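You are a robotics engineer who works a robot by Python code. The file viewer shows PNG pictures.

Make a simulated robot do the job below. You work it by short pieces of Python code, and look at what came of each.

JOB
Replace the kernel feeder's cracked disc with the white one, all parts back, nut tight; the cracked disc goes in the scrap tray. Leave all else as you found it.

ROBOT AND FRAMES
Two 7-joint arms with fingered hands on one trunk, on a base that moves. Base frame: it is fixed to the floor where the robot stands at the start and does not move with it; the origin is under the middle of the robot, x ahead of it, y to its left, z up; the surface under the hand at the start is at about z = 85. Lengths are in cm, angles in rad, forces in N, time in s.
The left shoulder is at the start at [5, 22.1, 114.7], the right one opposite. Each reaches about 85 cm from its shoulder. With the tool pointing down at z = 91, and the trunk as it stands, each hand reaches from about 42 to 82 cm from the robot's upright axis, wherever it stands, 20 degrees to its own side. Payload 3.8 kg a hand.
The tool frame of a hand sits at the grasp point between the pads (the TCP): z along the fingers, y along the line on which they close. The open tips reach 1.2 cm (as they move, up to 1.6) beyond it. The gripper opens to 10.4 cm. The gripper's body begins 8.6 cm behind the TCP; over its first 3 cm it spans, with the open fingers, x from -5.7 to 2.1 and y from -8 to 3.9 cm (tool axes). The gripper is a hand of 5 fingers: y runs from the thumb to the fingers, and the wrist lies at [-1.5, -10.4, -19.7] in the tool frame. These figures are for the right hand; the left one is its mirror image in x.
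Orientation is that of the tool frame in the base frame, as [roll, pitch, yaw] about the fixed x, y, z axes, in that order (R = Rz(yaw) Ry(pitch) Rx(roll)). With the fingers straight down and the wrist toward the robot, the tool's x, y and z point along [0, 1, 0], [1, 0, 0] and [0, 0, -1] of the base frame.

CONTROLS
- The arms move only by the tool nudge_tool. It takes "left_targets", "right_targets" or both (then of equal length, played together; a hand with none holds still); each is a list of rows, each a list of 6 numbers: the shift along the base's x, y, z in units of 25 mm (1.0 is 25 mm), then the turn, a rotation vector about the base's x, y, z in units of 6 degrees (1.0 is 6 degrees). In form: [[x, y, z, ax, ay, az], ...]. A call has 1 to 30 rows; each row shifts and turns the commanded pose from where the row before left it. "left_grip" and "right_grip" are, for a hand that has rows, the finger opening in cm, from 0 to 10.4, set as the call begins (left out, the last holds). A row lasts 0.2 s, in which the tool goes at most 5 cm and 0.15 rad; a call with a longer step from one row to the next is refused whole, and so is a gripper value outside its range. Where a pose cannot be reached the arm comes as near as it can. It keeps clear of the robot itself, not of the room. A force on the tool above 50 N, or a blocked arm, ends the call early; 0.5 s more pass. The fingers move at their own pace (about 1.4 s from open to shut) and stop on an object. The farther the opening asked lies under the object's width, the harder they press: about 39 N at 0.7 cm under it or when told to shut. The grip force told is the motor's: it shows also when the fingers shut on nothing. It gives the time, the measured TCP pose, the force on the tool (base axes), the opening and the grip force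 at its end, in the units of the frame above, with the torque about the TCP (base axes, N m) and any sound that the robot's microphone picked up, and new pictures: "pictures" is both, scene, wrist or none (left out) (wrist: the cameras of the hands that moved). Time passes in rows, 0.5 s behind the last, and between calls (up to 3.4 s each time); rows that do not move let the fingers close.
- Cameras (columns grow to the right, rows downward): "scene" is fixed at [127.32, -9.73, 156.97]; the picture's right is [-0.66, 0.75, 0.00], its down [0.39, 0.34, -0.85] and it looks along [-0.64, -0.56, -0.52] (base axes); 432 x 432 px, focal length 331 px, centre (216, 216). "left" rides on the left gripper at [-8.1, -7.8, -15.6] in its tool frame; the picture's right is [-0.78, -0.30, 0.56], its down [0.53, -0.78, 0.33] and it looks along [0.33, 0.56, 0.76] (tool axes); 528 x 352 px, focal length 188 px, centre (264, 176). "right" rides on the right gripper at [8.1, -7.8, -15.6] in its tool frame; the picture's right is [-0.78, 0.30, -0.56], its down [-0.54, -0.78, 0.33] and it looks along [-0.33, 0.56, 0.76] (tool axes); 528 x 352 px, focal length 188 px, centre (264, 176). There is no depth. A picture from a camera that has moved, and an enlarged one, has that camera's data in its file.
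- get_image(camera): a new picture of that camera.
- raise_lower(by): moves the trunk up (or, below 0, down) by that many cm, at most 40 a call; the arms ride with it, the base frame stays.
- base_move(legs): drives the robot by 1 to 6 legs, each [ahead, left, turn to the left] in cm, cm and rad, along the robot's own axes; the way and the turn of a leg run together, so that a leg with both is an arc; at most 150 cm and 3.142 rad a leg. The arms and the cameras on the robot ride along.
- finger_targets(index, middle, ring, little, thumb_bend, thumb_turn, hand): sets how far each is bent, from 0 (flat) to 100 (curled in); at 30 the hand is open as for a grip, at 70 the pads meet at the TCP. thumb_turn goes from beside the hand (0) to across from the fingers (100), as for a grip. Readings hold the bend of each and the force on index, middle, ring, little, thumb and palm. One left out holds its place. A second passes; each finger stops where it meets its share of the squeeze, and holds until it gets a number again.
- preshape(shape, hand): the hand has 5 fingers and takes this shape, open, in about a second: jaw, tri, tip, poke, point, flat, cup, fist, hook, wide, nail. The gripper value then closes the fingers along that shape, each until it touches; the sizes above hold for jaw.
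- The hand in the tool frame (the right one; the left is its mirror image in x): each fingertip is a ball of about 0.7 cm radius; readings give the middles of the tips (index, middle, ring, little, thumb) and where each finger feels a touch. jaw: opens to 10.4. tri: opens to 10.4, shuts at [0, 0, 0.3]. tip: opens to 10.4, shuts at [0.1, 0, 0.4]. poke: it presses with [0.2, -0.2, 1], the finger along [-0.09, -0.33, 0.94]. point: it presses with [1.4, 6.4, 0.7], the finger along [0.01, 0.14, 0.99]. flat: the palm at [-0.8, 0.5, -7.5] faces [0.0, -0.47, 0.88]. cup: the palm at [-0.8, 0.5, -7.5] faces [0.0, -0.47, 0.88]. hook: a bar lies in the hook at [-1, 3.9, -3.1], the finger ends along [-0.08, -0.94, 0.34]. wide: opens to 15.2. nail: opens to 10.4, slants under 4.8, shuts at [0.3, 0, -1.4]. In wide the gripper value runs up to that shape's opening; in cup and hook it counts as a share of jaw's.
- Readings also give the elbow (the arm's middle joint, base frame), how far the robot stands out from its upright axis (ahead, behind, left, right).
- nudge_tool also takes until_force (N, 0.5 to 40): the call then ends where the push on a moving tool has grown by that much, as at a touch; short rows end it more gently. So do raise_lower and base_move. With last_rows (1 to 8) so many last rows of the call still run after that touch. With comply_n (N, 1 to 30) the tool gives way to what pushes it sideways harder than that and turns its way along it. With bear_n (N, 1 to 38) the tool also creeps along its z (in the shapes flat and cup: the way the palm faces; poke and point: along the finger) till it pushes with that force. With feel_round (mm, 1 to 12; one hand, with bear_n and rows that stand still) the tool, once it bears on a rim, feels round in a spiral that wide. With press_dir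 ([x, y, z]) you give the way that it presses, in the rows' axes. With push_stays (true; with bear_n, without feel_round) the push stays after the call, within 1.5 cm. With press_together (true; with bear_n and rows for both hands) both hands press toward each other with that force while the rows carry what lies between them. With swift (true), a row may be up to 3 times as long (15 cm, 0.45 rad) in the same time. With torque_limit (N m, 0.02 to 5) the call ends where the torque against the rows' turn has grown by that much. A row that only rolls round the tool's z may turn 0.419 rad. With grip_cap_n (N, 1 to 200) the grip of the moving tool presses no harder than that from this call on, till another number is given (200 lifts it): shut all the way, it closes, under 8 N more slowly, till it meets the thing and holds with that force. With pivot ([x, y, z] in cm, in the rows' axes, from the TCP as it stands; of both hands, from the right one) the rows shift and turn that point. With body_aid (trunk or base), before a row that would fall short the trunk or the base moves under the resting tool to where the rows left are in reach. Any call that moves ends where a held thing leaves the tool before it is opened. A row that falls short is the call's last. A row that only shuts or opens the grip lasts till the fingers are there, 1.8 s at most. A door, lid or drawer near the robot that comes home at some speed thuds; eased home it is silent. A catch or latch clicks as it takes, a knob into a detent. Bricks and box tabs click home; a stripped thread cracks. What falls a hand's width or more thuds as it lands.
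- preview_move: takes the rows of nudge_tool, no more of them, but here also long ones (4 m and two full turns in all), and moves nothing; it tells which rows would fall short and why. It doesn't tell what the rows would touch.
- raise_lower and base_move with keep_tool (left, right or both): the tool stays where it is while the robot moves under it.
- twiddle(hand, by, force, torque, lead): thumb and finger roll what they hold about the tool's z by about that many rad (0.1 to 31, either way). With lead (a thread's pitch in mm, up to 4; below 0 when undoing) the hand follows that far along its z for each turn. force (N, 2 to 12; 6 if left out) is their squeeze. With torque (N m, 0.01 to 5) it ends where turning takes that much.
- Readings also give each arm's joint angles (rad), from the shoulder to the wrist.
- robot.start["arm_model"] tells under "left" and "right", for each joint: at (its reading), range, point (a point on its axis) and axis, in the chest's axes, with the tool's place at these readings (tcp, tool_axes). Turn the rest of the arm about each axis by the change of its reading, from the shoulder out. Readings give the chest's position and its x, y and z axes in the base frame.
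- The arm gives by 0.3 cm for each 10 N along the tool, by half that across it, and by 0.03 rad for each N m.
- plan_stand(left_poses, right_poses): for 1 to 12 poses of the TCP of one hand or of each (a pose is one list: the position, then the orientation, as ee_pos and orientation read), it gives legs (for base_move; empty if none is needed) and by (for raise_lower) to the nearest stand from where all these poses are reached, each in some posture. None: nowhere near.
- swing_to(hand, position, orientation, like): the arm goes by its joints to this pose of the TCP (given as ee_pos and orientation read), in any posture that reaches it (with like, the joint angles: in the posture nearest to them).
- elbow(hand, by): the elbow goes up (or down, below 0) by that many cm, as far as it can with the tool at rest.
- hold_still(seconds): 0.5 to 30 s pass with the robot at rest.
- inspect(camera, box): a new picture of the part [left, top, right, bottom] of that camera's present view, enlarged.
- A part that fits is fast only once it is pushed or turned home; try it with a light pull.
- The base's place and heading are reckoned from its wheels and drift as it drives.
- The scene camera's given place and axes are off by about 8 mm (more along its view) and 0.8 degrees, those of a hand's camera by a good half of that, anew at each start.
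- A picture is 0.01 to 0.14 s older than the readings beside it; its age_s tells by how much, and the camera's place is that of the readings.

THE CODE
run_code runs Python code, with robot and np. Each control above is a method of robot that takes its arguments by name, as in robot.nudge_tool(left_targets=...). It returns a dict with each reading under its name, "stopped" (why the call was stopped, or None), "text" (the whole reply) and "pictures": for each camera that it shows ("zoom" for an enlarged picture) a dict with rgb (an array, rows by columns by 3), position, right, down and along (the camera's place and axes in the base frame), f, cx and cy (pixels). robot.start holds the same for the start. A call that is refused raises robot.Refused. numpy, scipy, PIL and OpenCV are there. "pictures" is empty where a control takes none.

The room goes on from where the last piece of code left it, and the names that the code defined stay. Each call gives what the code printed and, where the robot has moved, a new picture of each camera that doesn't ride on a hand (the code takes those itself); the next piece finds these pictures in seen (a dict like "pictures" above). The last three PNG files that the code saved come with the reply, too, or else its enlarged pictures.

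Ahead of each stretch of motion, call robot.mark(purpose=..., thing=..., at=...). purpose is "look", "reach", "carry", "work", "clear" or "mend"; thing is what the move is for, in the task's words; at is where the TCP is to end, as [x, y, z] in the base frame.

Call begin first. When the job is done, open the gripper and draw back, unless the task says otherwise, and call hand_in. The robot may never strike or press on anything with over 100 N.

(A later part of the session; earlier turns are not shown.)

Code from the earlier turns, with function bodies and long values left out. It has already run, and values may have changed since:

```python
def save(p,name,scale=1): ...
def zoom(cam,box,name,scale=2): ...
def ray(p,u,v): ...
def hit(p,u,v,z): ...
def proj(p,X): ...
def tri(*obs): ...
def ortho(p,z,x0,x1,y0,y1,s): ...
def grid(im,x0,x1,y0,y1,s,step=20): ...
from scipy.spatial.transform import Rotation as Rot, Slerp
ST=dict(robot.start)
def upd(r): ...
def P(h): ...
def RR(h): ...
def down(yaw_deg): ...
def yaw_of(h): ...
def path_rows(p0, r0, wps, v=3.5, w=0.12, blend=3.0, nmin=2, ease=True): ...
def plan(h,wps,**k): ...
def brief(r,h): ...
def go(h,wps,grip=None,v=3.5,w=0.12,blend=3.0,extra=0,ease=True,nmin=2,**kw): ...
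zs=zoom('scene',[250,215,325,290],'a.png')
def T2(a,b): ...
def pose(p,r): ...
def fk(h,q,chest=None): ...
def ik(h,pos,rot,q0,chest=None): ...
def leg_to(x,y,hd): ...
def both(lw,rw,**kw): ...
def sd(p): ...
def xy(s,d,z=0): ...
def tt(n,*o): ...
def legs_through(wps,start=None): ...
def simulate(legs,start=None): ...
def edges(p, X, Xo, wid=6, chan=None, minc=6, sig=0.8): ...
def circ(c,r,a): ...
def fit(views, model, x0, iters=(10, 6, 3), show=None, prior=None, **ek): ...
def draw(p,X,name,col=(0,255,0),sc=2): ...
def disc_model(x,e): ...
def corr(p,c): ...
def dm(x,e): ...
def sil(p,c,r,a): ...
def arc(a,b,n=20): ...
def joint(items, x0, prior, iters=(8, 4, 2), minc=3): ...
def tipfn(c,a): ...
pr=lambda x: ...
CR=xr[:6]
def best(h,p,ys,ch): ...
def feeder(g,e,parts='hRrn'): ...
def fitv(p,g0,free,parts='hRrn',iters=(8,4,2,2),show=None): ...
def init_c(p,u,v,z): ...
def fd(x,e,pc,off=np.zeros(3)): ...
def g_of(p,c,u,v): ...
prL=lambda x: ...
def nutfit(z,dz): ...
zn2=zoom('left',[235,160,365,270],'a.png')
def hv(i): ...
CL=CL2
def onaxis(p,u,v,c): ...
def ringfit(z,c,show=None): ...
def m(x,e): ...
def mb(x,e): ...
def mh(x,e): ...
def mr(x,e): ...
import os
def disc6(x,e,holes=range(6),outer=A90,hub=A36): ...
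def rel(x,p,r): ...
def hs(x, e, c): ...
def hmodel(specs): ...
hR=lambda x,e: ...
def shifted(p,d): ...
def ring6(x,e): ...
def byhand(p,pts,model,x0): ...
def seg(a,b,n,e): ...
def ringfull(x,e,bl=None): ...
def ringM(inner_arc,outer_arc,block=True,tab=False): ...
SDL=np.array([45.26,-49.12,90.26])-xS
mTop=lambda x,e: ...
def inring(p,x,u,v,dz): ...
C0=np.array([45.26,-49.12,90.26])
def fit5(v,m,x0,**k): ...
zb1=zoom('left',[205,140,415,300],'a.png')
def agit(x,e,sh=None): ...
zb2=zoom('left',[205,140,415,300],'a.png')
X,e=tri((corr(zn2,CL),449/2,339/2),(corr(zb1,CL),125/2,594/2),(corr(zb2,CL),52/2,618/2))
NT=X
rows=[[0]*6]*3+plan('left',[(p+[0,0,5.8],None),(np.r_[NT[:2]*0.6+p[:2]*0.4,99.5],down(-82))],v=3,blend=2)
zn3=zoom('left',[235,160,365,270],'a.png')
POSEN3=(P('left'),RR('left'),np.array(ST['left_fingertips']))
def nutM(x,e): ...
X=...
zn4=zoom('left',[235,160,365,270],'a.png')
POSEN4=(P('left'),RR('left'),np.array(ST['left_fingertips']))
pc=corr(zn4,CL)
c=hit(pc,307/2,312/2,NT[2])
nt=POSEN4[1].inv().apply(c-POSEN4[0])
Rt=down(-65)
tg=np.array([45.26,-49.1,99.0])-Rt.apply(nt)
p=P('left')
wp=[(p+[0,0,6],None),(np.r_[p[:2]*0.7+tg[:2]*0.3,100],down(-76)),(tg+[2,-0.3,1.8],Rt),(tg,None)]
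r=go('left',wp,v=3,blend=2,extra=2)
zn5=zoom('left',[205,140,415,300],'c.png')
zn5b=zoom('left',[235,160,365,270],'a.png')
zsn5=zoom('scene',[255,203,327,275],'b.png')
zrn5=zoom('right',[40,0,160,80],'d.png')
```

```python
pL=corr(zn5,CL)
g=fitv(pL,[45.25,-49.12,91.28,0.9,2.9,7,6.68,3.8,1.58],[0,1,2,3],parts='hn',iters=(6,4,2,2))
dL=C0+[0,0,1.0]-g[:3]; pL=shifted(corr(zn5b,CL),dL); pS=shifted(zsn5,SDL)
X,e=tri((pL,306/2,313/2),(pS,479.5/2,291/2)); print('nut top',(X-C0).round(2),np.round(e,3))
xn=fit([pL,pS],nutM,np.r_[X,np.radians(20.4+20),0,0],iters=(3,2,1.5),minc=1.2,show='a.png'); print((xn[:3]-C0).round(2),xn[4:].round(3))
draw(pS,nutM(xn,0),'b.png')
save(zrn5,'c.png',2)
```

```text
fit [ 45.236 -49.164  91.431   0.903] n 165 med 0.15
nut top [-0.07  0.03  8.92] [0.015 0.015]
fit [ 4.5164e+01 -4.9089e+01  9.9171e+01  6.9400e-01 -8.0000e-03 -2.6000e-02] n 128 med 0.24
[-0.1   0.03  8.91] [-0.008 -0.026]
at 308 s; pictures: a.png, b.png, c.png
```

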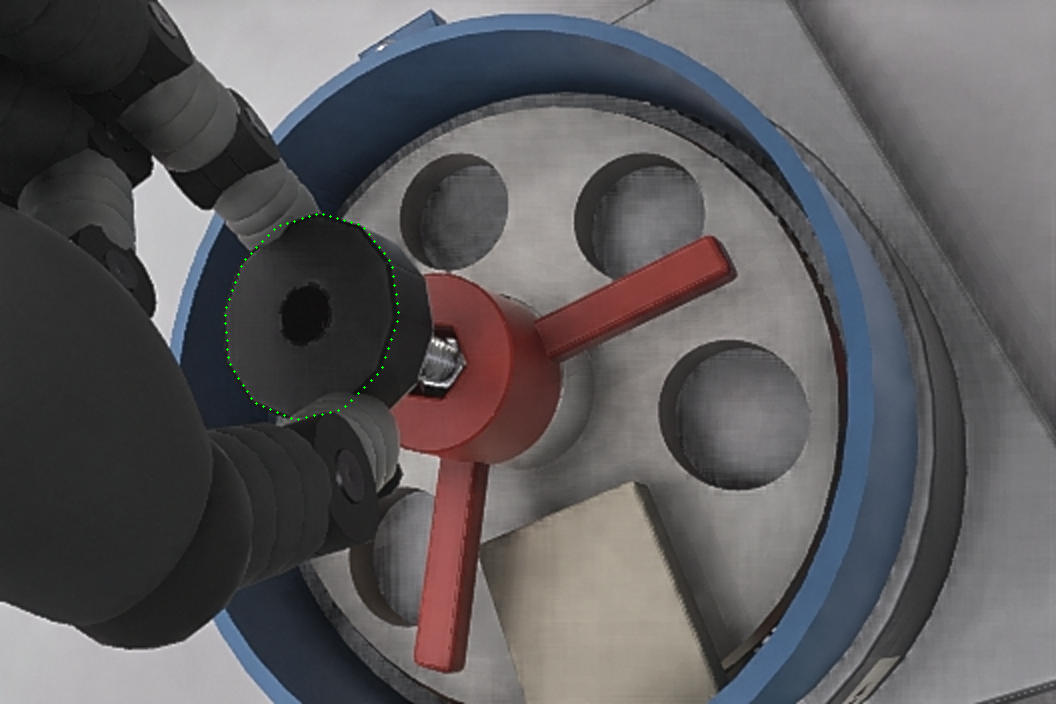

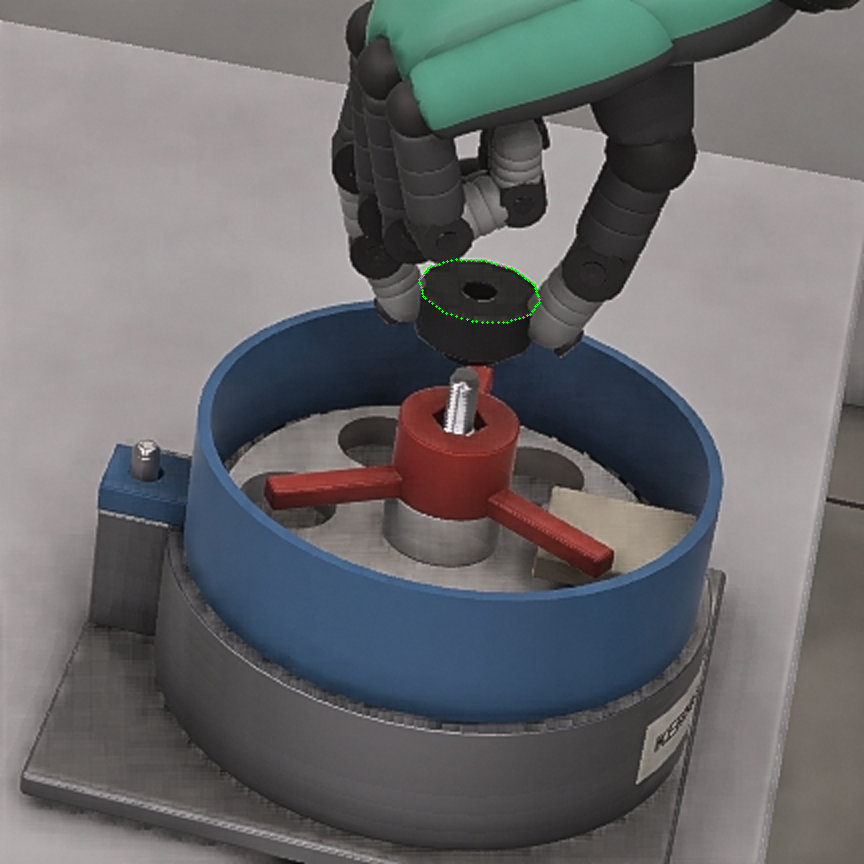

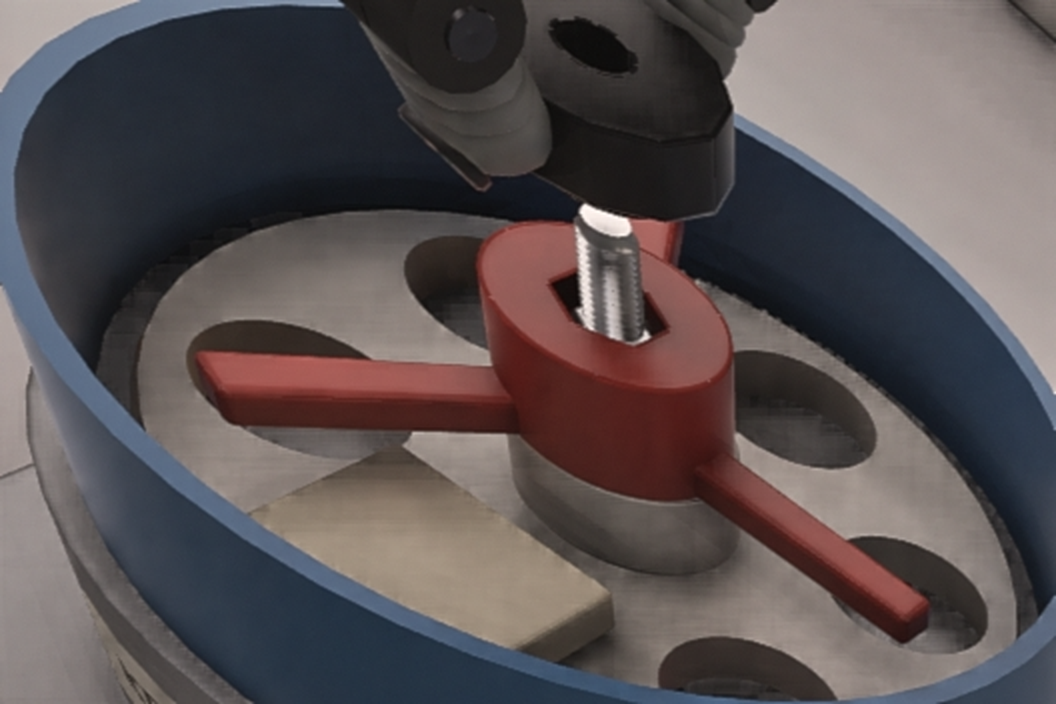

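```python
rows=[[0.05/2.5,-0.02/2.5,-0.08,0,0,0]]+[[0,0,-0.1,0,0,0]]*10
r=upd(robot.nudge_tool(left_targets=rows,until_force=4)); brief(r,'left')
zn6=zoom('left',[205,140,415,300],'a.png'); POSEN6=(P('left'),RR('left'),np.array(ST['left_fingertips']))
zsn6=zoom('scene',[255,203,327,275],'b.png'); zrn6=zoom('right',[40,0,160,80],'c.png')
```

```text
t 310.6 stopped stopped in row 11 (left hand): the force on the tool changed by as much as was asked; the commanded pose now lies on the row's line, as far along as the tool got | pos [45.53, -49.16, 96.83] yaw -64.7 z-axis [ 0.002  0.001 -1.   ] F [0.8, -0.4, 2.4] T [0.0, 0.03, -0.03] w 2.55 gf 12.1 ff [11.0, 0.0, 0.0, 0.0, 11.1, 0.0]
at 311 s; pictures: scene, a.png, b.png, c.png
```

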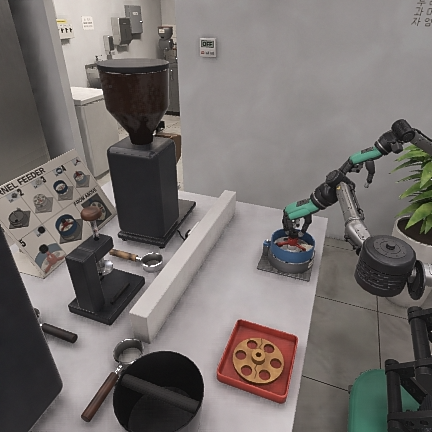

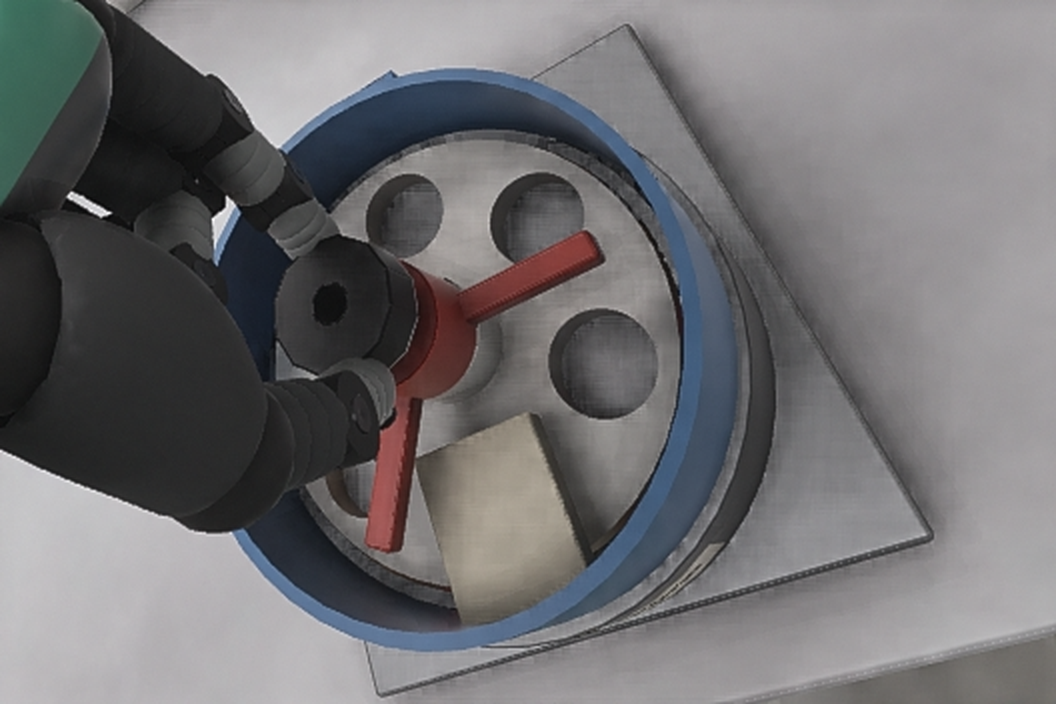

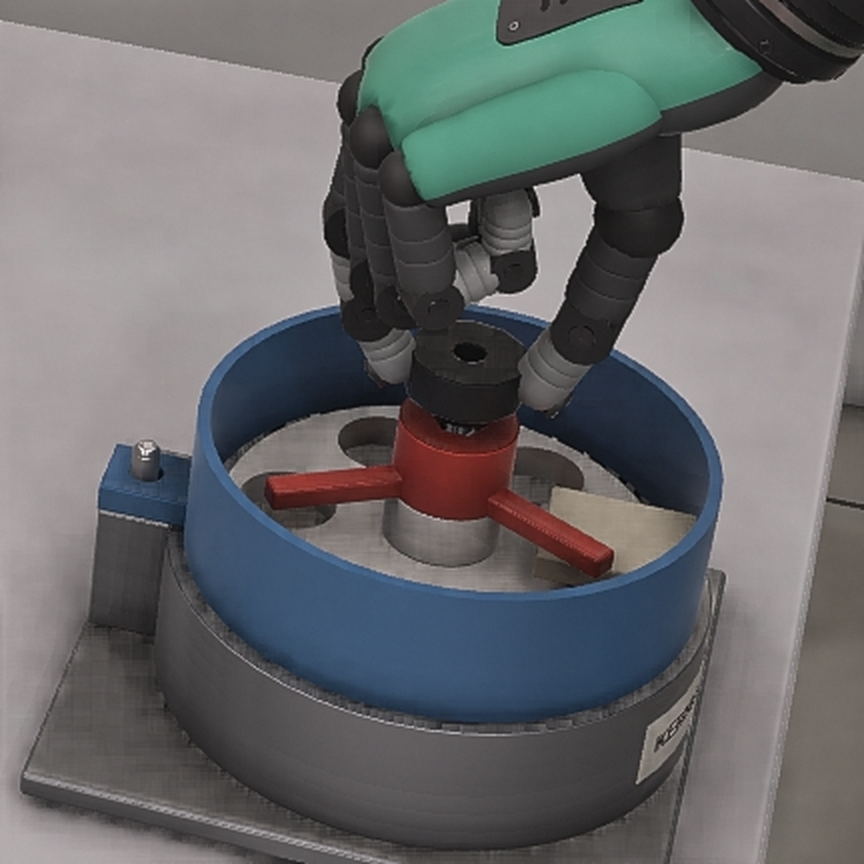

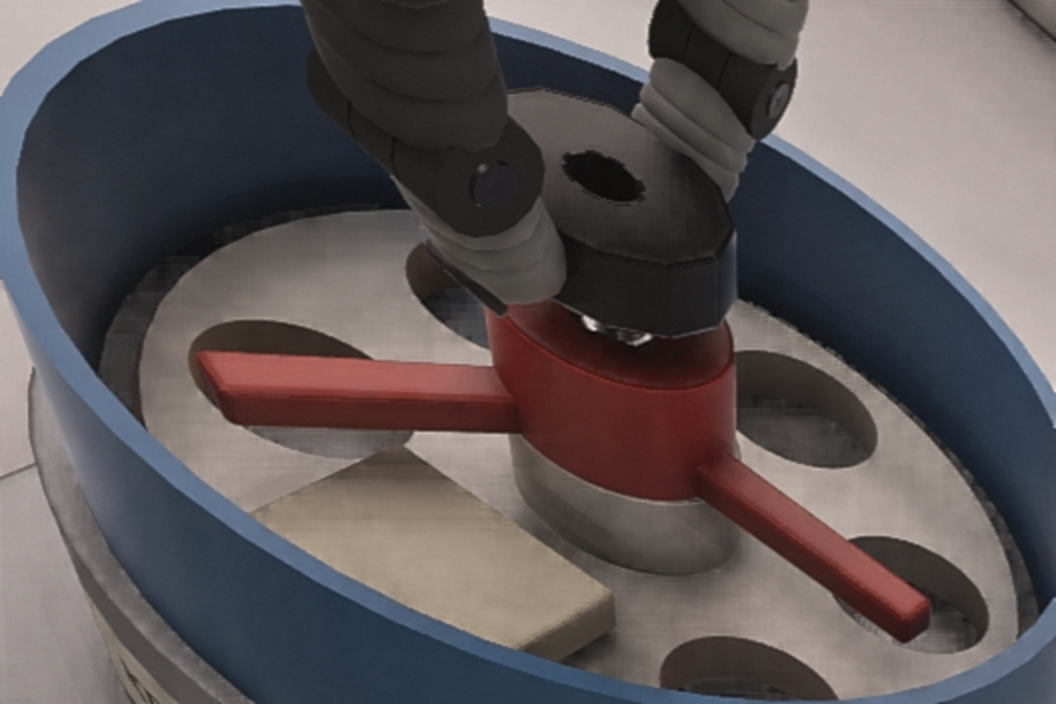

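```python
print(P('left'), yaw_of('left'))
print(ST.keys() if hasattr(ST,'keys') else type(ST))
z=zoom('left',[180,110,440,320],'a.png')
z2=zoom('right',[0,0,170,125],'b.png')
```

```text
[ 45.53 -49.16  96.83] -64.73249332166921
dict_keys(['stopped', 'text', 'clock', 'left_ee_pos', 'left_orientation', 'left_contact_force', 'left_wrist_torque', 'left_grip_width', 'left_grasp_force', 'left_shape', 'left_bend', 'left_finger forces', 'left_fingertips', 'left_joint angles', 'left_elbow', 'right_ee_pos', 'right_orientation', 'right_contact_force', 'right_wrist_torque', 'right_grip_width', 'right_grasp_force', 'right_shape', 'right_bend', 'right_finger forces', 'right_fingertips', 'right_joint angles', 'right_elbow', 'trunk travel left (down, up)', 'robot x, y, heading', 'stands out', 'chest position', 'chest axes', 'pictures', 'arm_model', "left joints allow a turn about the tool's z of", "right joints allow a turn about the tool's z of", 'left_mean force', 'right_mean force', 'right_touch', 'fingers rolled', 'strokes', 'left_touch', 'stopped in row 5 (left hand)', 'stopped in row 7 (left hand)', 'stopped in row 18 (right hand)', 'stopped in row 11 (left hand)', 'stopped in row 13 (left hand)'])
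at 311 s; pictures: a.png, b.png
```

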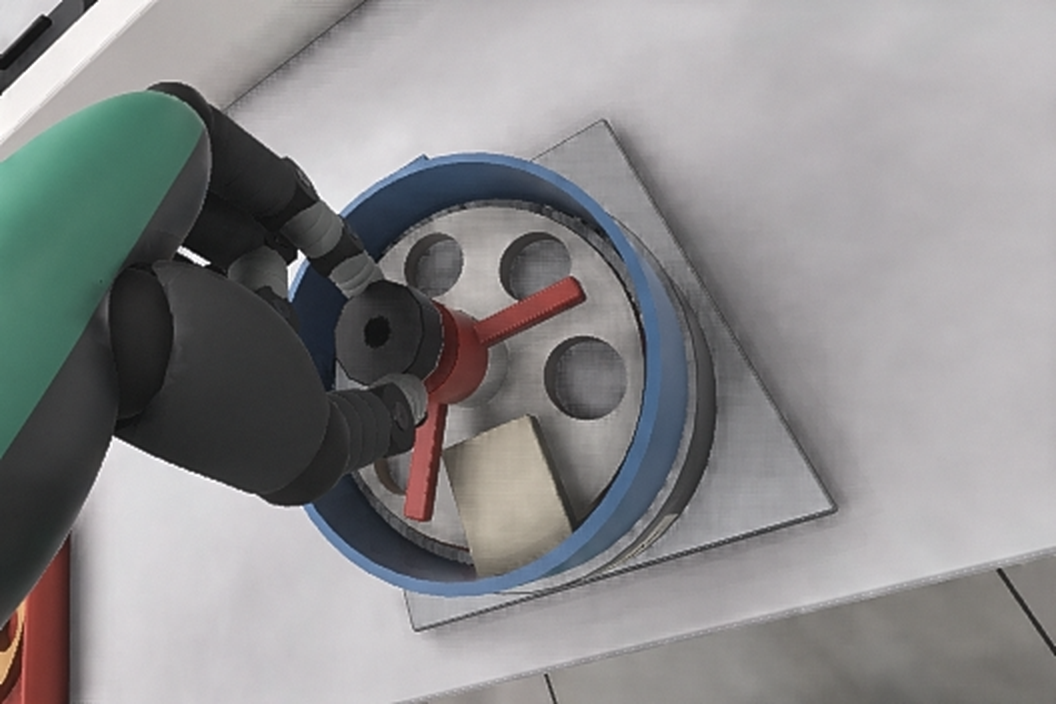

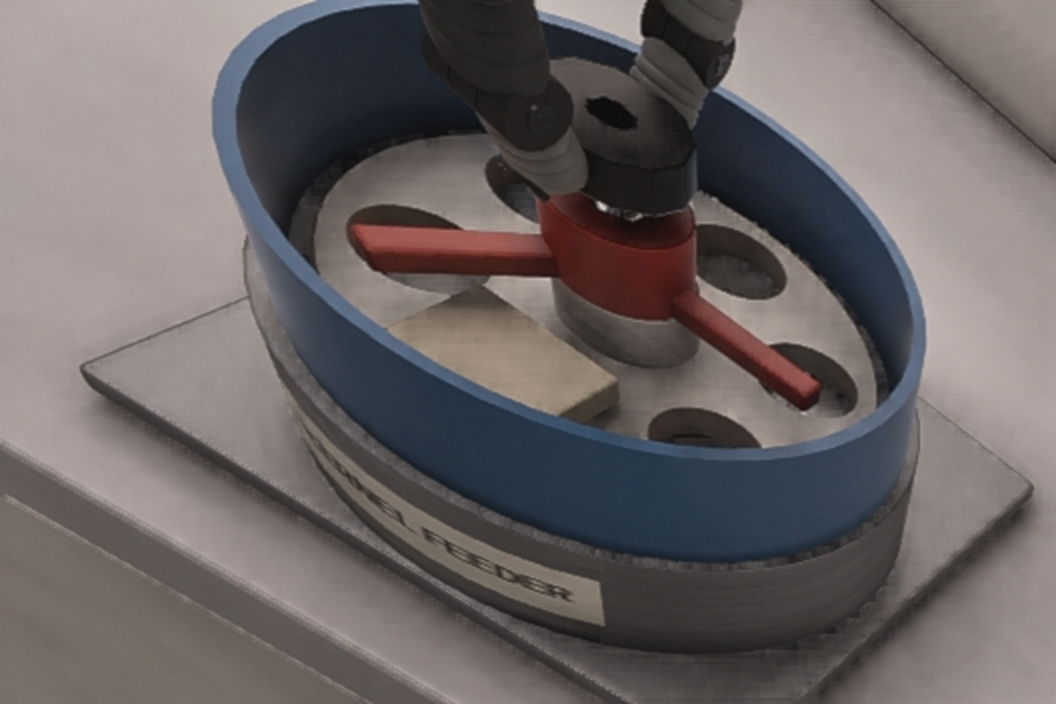

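```python
robot.mark(purpose='work',thing='nut',at=[45.4,-49.1,96.5])
r=upd(robot.twiddle(hand='left',by=26,force=8,lead=1.25,torque=0.5))
print(r['text'])
brief(r,'left')
z=zoom('left',[205,140,415,300],'a.png')
z2=zoom('right',[40,0,160,80],'b.png')
```

```text
clock: 396.8
left_ee_pos: [44.65, -47.81, 96.45]
left_orientation: [3.13, 0.004, -1.206]
left_contact_force: [-0.7, -0.3, 0.4]
left_mean force: [0.23, 1.63, -0.1]
left_wrist_torque: [0.0, -0.02, -0.01]
left_grip_width: 5.78
left_grasp_force: 0.0
left_shape: tip
left_bend: [48.0, 93.0, 95.0, 96.0, 48.0, 100.0]
left_finger forces: [0.1, 0.1, 0.0, 0.0, 0.0, 0.1]
left_fingertips: [[-0.08, 3.49, 0.41], [0.94, -0.4, -4.75], [2.47, -0.7, -5.62], [3.68, -0.73, -6.28], [0.01, -3.82, 0.29]]
left_joint angles: [1.333, 0.162, -0.934, 1.241, 1.414, -1.426, -0.663]
left_elbow: [67.67, -16.2, 105.97]
right_ee_pos: [13.97, -44.0, 105.13]
right_orientation: [3.14, 0.001, 0.389]
right_contact_force: [0.0, 0.1, -0.3]
right_mean force: [-0.15, -0.01, 0.27]
right_wrist_torque: [-0.02, -0.07, 0.0]
right_grip_width: 6.02
right_grasp_force: 0.1
right_shape: tri
right_bend: [47.0, 47.0, 95.0, 96.0, 47.0, 99.0]
right_finger forces: [0.0, 0.0, 0.0, 0.1, 0.1, 0.1]
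right_fingertips: [[0.86, 3.68, 0.38], [-0.83, 3.66, 0.34], [-2.59, -0.69, -5.57], [-3.6, -0.86, -6.21], [0.1, -3.93, 0.36]]
right_joint angles: [-0.398, 1.297, 0.995, 2.33, 1.372, -1.485, 0.492]
right_elbow: [-13.09, -15.66, 109.19]
trunk travel left (down, up): [-22.7, 23.0]
robot x, y, heading: [33.62, 5.48, -1.219]
stands out: [60.5, 36.9, 32.3, 58.0]
chest position: [33.68, 4.44, 115.41]
chest axes: [[0.3443, -0.9285, -0.1389], [0.9376, 0.3476, 0.0001], [0.0482, -0.1303, 0.9903]]
fingers rolled: 18.78
strokes: 28
t 396.8 stopped None | pos [44.65, -47.81, 96.45] yaw -159.1 z-axis [-0.012 -0.    -1.   ] F [-0.7, -0.3, 0.4] T [0.0, -0.02, -0.01] w 5.78 gf 0.0 ff [0.1, 0.1, 0.0, 0.0, 0.0, 0.1]
at 397 s; pictures: scene, a.png, b.png
```

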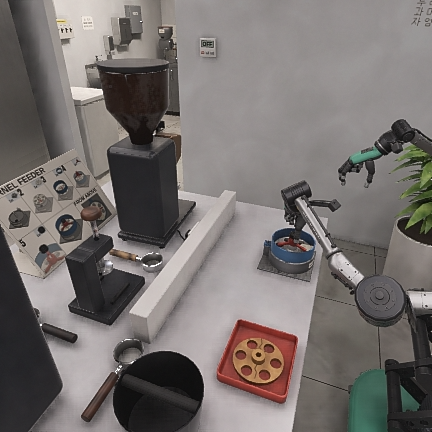

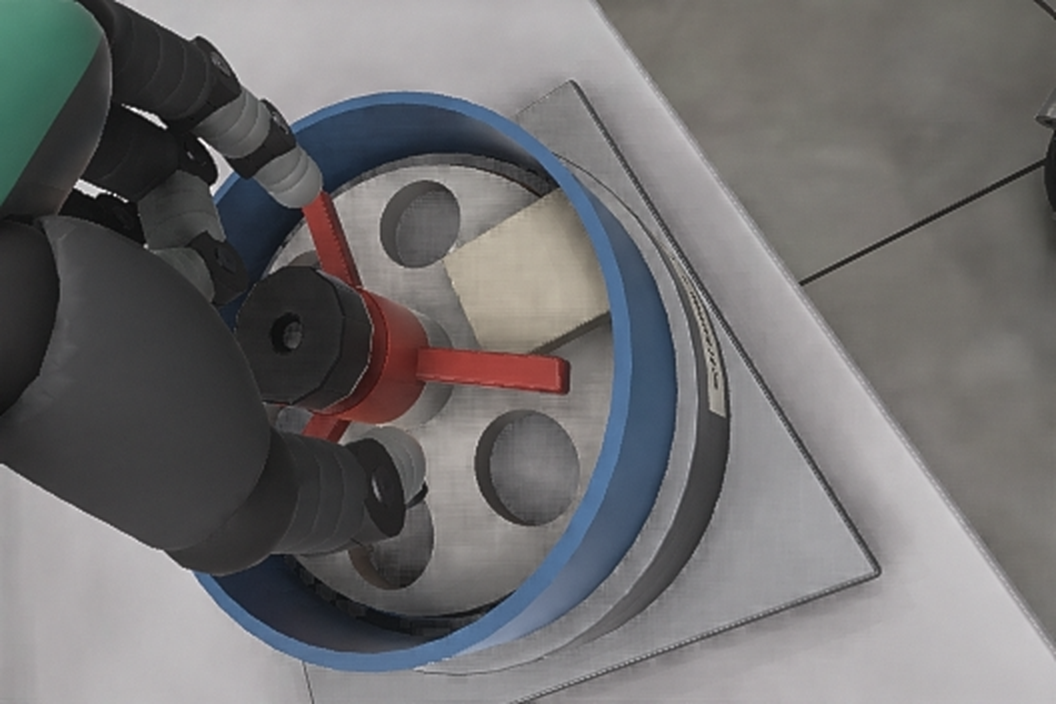

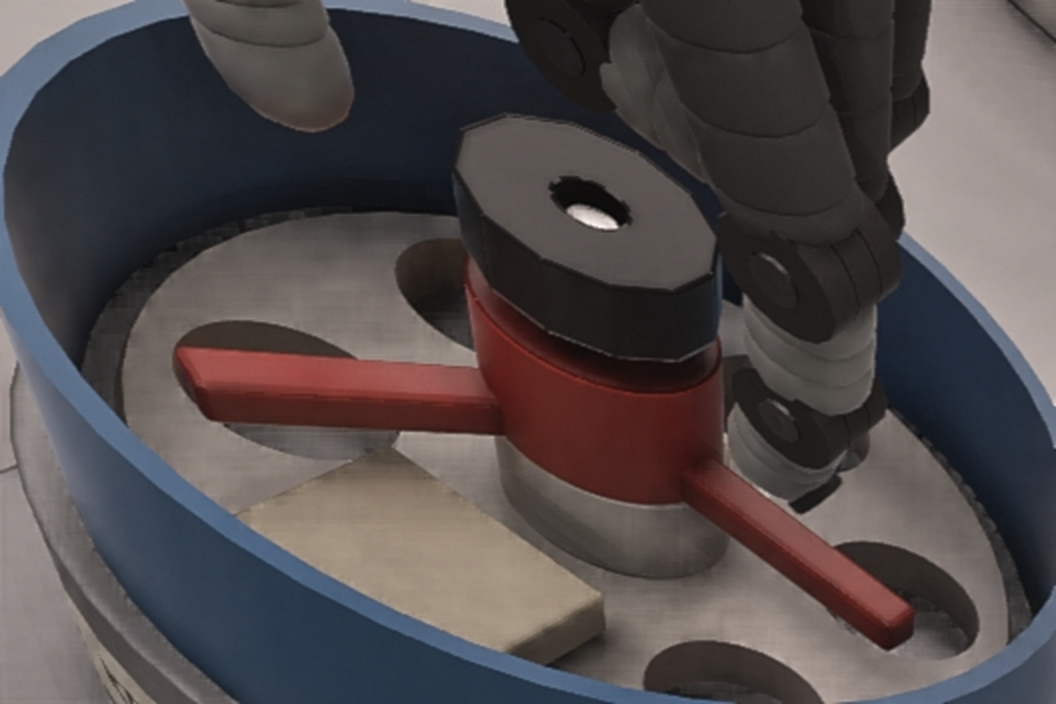

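```python
g=fitv(corr(z,CL),[45.25,-49.1,91.28,0.9,2.9,7,6.68,5.6,1.53],[0,1,2,3,7],parts='hn',iters=(12,8,5,3,2,2),show='f.png')
g2=fitv(corr(z2,CR),[45.25,-49.1,91.28,0.9,2.9,7,6.68,5.6,1.53],[0,1,2,3,7],parts='hn',iters=(12,8,5,3,2,2),show='g.png')
zs2=zoom('scene',[250,215,325,290],'s.png')
```

```text
fit [ 45.247 -48.768  91.211   0.894   5.556] n 154 med 0.2
fit [ 45.229 -48.77   91.067   0.9     5.606] n 138 med 0.35
at 397 s; pictures: f.png, g.png, s.png
```

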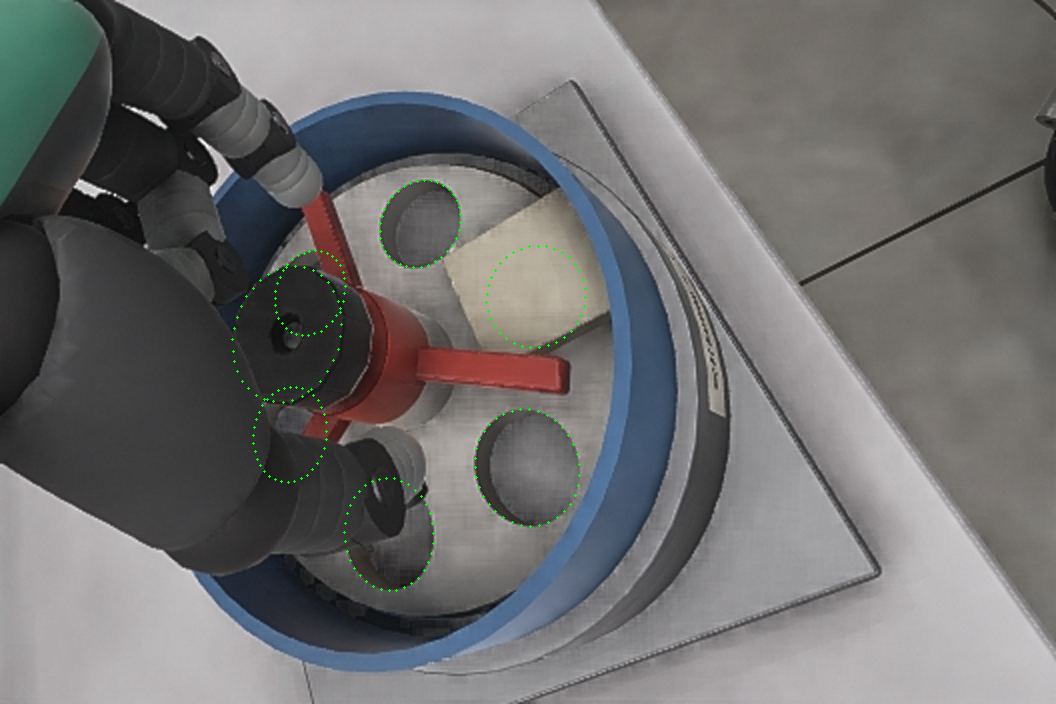

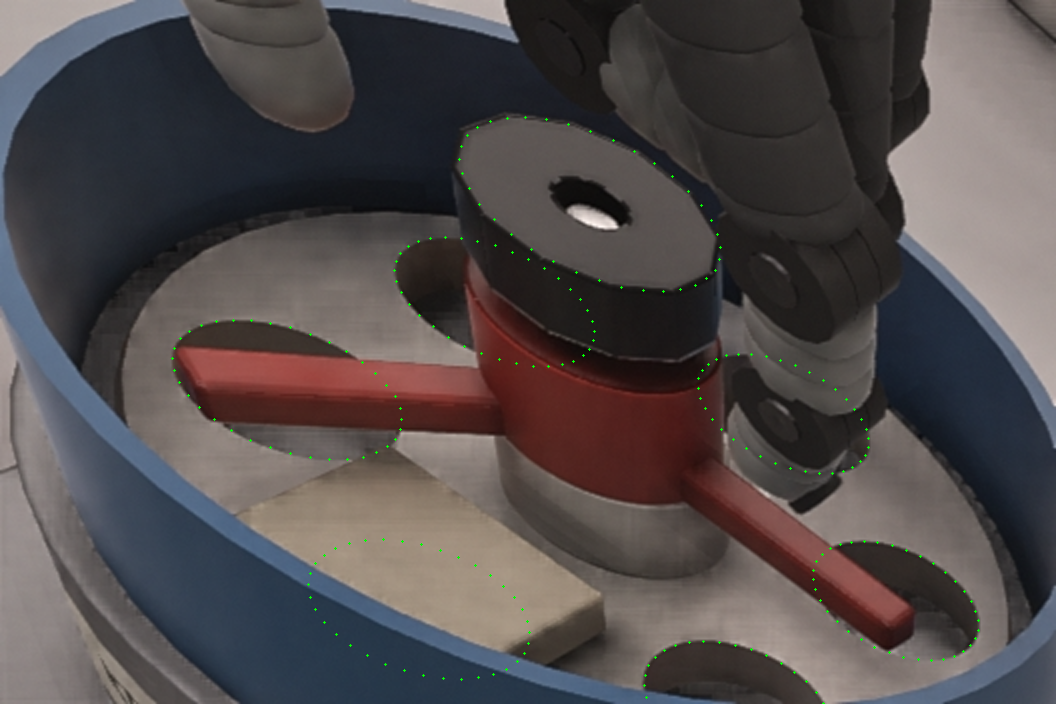

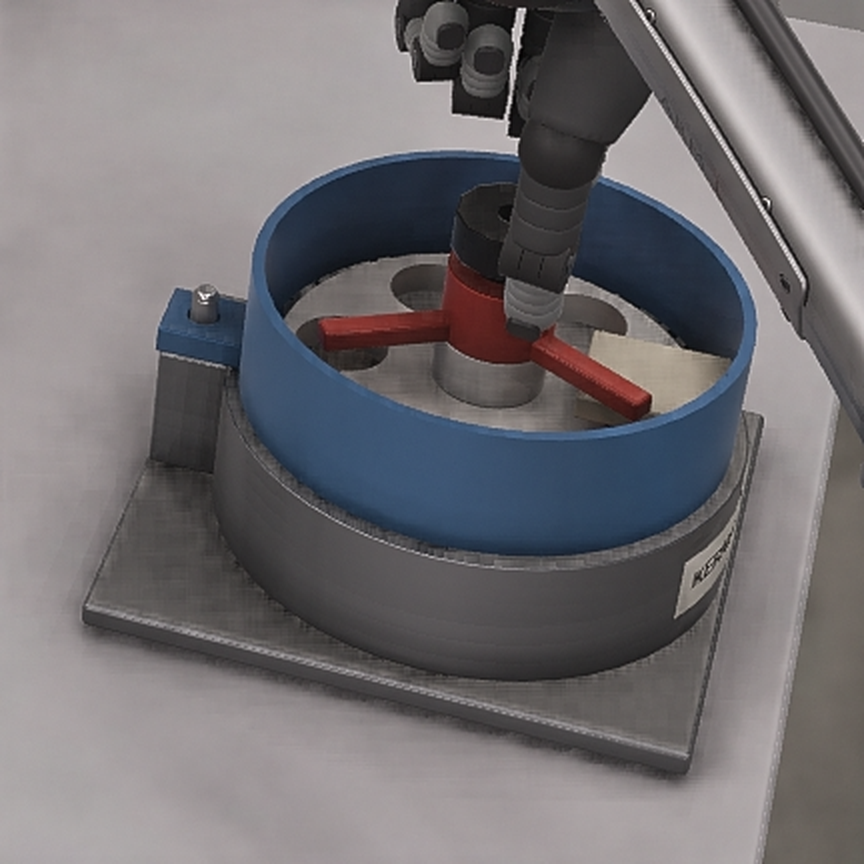

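```python
import cv2
from PIL import Image
a=zs['rgb'].astype(np.float32); b=zs2['rgb'].astype(np.float32)
print(a.shape,b.shape, zs['f'],zs2['f'],zs['cx'],zs2['cx'])
im=np.concatenate([a,b],1).astype(np.uint8)
Image.fromarray(im).resize((im.shape[1]*2-100,int((im.shape[0]*2)*(im.shape[1]*2-100)/(im.shape[1]*2))),Image.LANCZOS).save('c.png')
ga=cv2.cvtColor(a,cv2.COLOR_RGB2GRAY); gb=cv2.cvtColor(b,cv2.COLOR_RGB2GRAY)
for nm,(x0,y0,x1,y1) in dict(cornerL=(25,280,75,330),cornerF=(315,355,365,400),pin=(75,130,120,190),label=(330,260,375,320)).items():
    t=ga[y0:y1,x0:x1]; m=14
    s=gb[y0-m:y1+m,x0-m:x1+m]
    res=cv2.matchTemplate(s,t,cv2.TM_CCOEFF_NORMED); j,i=np.unravel_index(res.argmax(),res.shape)
    print(nm,i-m,j-m,res.max().round(2))
```

```text
(432, 432, 3) (432, 432, 3) 1906.6 1906.6 -195.8 -195.8
cornerL 2 0 0.98
cornerF 2 2 0.97
pin 4 0 0.96
label 3 2 0.92
at 397 s; pictures: c.png
```

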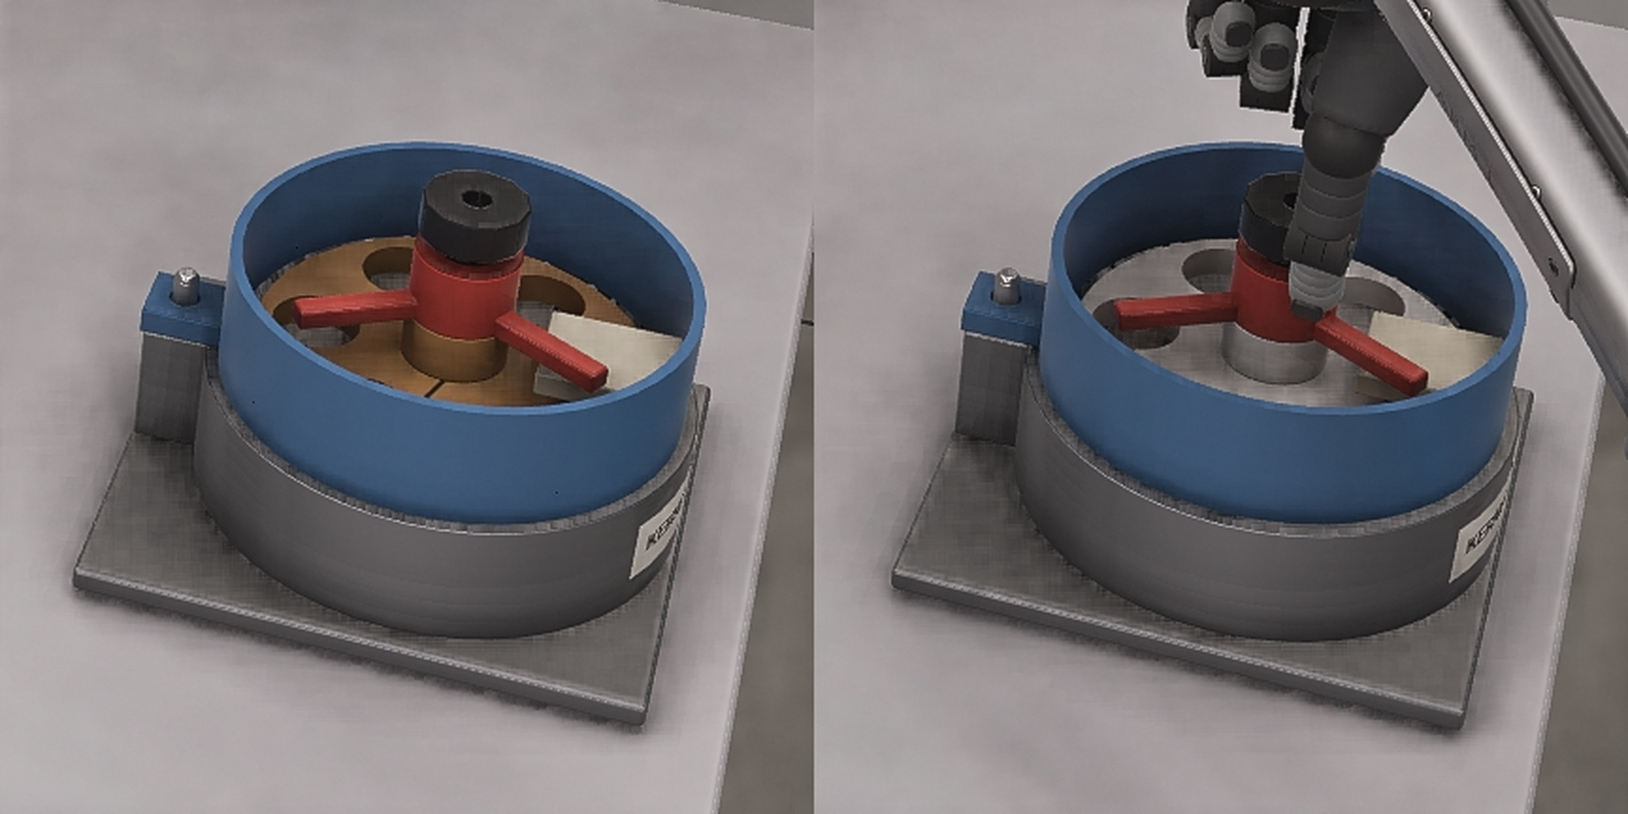

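```python
am=robot.start['arm_model']['left']
print(am if not isinstance(am,dict) else {k:(v if k!='joints' else None) for k,v in am.items()})
try:
    for j in am['joints']: print(j)
except Exception as e: print(e)
ax=np.array([45.245,-48.77,96.45])
for y in (-20,-40,-65,-100,-130,-159,-175):
    rows=plan('left',[(ax,down(y))],v=3.5,w=0.12,blend=3.0,ease=True,nmin=2)
    t=robot.preview_move(left_targets=rows[:30])
    print(y,len(rows),t['text'][:400].replace('\n',' | '))
```

```text
{'at': [1.53955, -0.0178, -0.94754, 1.59139, 0.65014, -2.0101, 1.11143], 'range': [[-1.15192, 2.96706], [-0.40143, 2.56563], [-2.56563, 2.56563], [0.03491, 2.51327], [-2.86234, 2.86234], [-2.00713, 2.00713], [-3.00197, 3.00197]], 'point': [[3.97, 15.22, 0.02], [3.97, 22.13, 0.02], [12.73, 21.97, -0.25], [33.17, 19.2, 0.84], [35.94, 10.59, 6.92], [35.56, -7.5, 19.96], [39.45, -7.5, 16.07]], 'axis': [[0.0, -1.0, 0.0001], [0.031, 0.0001, 0.9995], [-0.9994, 0.0179, 0.031], [-0.0356, -0.5838, -0.8111], [0.0171, 0.8112, -0.5845], [-0.6332, -0.4437, -0.6342], [-0.7076, -0.0002, 0.7066]], 'slides': [False, False, False, False, False, False, False], 'tcp': [48.66, -9.0, 1.89], 'tool_axes': [[-0.0004, 1.0, -0.0001], [0.9902, 0.0004, 0.1399], [0.1399, 0.0, -0.9902]]}
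'joints'
-20 22 every row is in reach | left fingertips at the last pose, as now bent (base frame): [[48.6, -50.0, 96.1], [45.2, -47.9, 101.2], [45.4, -46.2, 102.1], [45.7, -45.1, 102.7], [41.7, -47.5, 96.2]]
-40 19 every row is in reach | left fingertips at the last pose, as now bent (base frame): [[47.9, -50.9, 96.1], [45.4, -47.7, 101.2], [46.2, -46.3, 102.1], [46.9, -45.3, 102.7], [42.3, -46.2, 96.2]]
-65 15 every row is in reach | left fingertips at the last pose, as now bent (base frame): [[46.7, -51.9, 96.1], [45.8, -48.0, 101.2], [47.2, -47.1, 102.1], [48.2, -46.5, 102.7], [43.6, -45.3, 96.2]]
-100 10 every row is in reach | left fingertips at the last pose, as now bent (base frame): [[44.7, -52.2, 96.1], [46.2, -48.5, 101.2], [47.8, -48.5, 102.1], [49.0, -48.6, 102.7], [45.9, -45.0, 96.2]]
-130 6 every row is in reach | left fingertips at the last pose, as now bent (base frame): [[43.0, -51.5, 96.1], [46.2, -49.0, 101.2], [47.6, -49.8, 102.1], [48.6, -50.5, 102.7], [47.7, -45.9, 96.2]]
-159 2 every row is in reach | left fingertips at the last pose, as now bent (base frame): [[42.0, -50.0, 96.1], [46.0, -49.4, 101.2], [46.8, -50.8, 102.1], [47.3, -51.9, 102.7], [48.8, -47.4, 96.2]]
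-175 4 every row is in reach | left fingertips at the last pose, as now bent (base frame): [[41.8, -49.1, 96.1], [45.7, -49.6, 101.2], [46.2, -51.2, 102.1], [46.4, -52.4, 102.7], [49.0, -48.4, 96.2]]
at 397 s; pictures: scene
```

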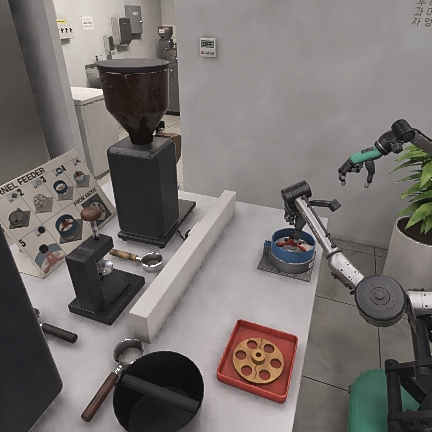

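```python
def gon(c,ang,e,R=1.553,n=5):
    pts=[]
    for j in range(12):
        a0=ang+j*np.pi/6; a1=a0+np.pi/6
        p0=np.array([np.cos(a0),np.sin(a0)])*R; p1=np.array([np.cos(a1),np.sin(a1)])*R
        for t in np.linspace(0.1,0.9,n)+e: pts.append([c[0]+p0[0]*(1-t)+p1[0]*t,c[1]+p0[1]*(1-t)+p1[1]*t,c[2]])
    return np.array(pts)
zr=zoom('right',[75,5,135,45],'b.png')
pc=corr(zr,CR)
for a0 in np.radians([0,10,20]):
    x=fit([pc],lambda x,e:gon([x[0],x[1],96.673],x[2],e,R=x[3]),[45.229,-48.77,a0,1.56],iters=(6,4,2,2),minc=3,show='g.png')
    print(np.degrees(x[2])%30)
```

```text
fit [ 45.245 -48.724   0.118   1.531] n 60 med 0.29
6.774113383195143
fit [ 45.245 -48.724   0.118   1.531] n 60 med 0.29
6.777683406678043
fit [ 45.258 -48.759   0.381   1.537] n 34 med 0.41
21.81067408660031
at 397 s; pictures: b.png, g.png
```

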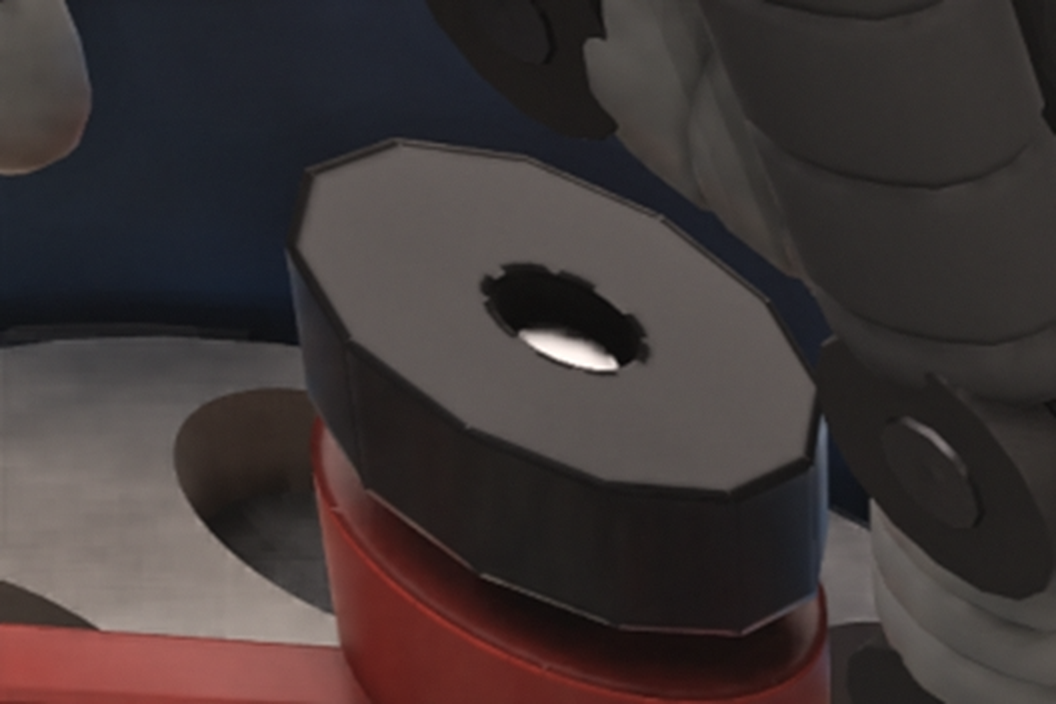

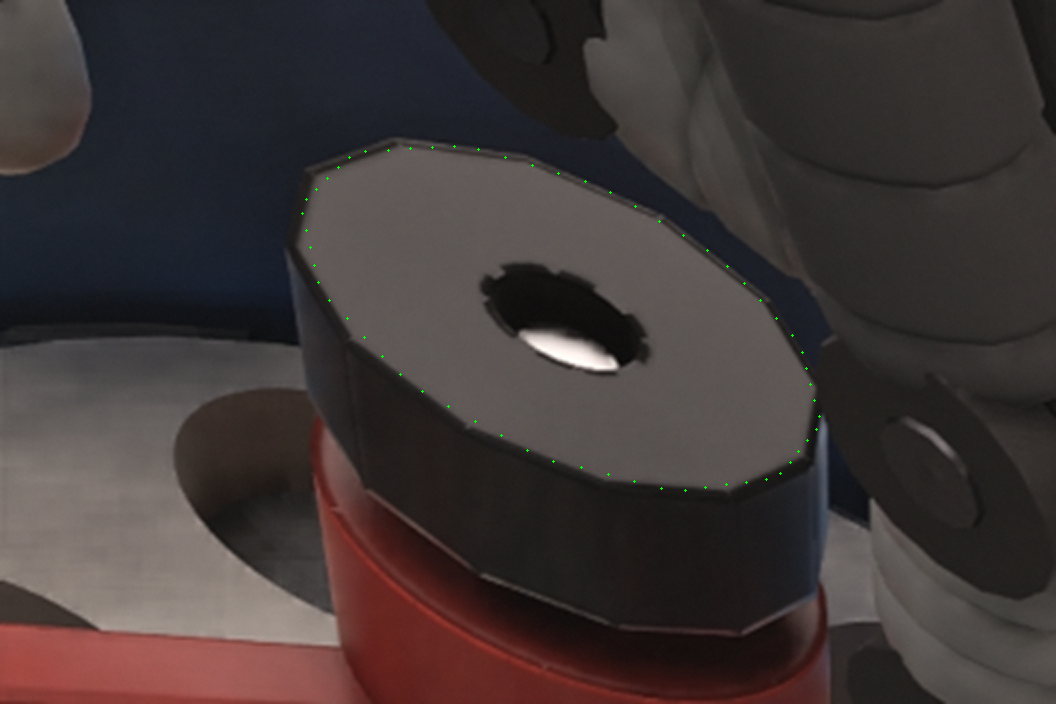

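```python
robot.mark(purpose='reach',thing='nut',at=[45.3,-48.8,96.55])
A=np.array([45.245,-48.76,96.55])
Rg=down(-68.2)
tgt=A-Rg.apply([-0.05,-0.08,0])
r=go('left',[(tgt,Rg)],grip=4.2,w=0.14)
z=zoom('left',[205,140,415,300],'a.png')
g=fitv(corr(z,CL),[45.25,-48.77,91.25,0.9,2.9,7,6.68,5.6,1.53],[0,1,2,3,7],parts='hn',iters=(8,5,3,2,2),show='f.png')
print(RR('left').inv().apply(np.array([g[0],g[1],g[2]+g[7]])-P('left')), r['left_fingertips'])
z2=zoom('right',[40,0,160,80],'b.png')
```

```text
t 399.9 stopped None | pos [45.35, -48.8, 96.65] yaw -68.0 z-axis [ 0.001 -0.002 -1.   ] F [-0.1, -0.1, -0.3] T [-0.03, -0.01, 0.0] w 4.01 gf 0.0 ff [0.0, 0.0, 0.0, 0.0, 0.0, 0.0]
fit [ 45.232 -48.906  91.086   0.889   5.541] n 169 med 0.21
[-0.14921737  0.05378842  0.02273229] [[-0.04, 2.78, 0.36], [0.94, -0.4, -4.75], [2.47, -0.7, -5.62], [3.68, -0.73, -6.28], [-0.01, -2.89, 0.38]]
at 400 s; pictures: scene, a.png, f.png, b.png
```

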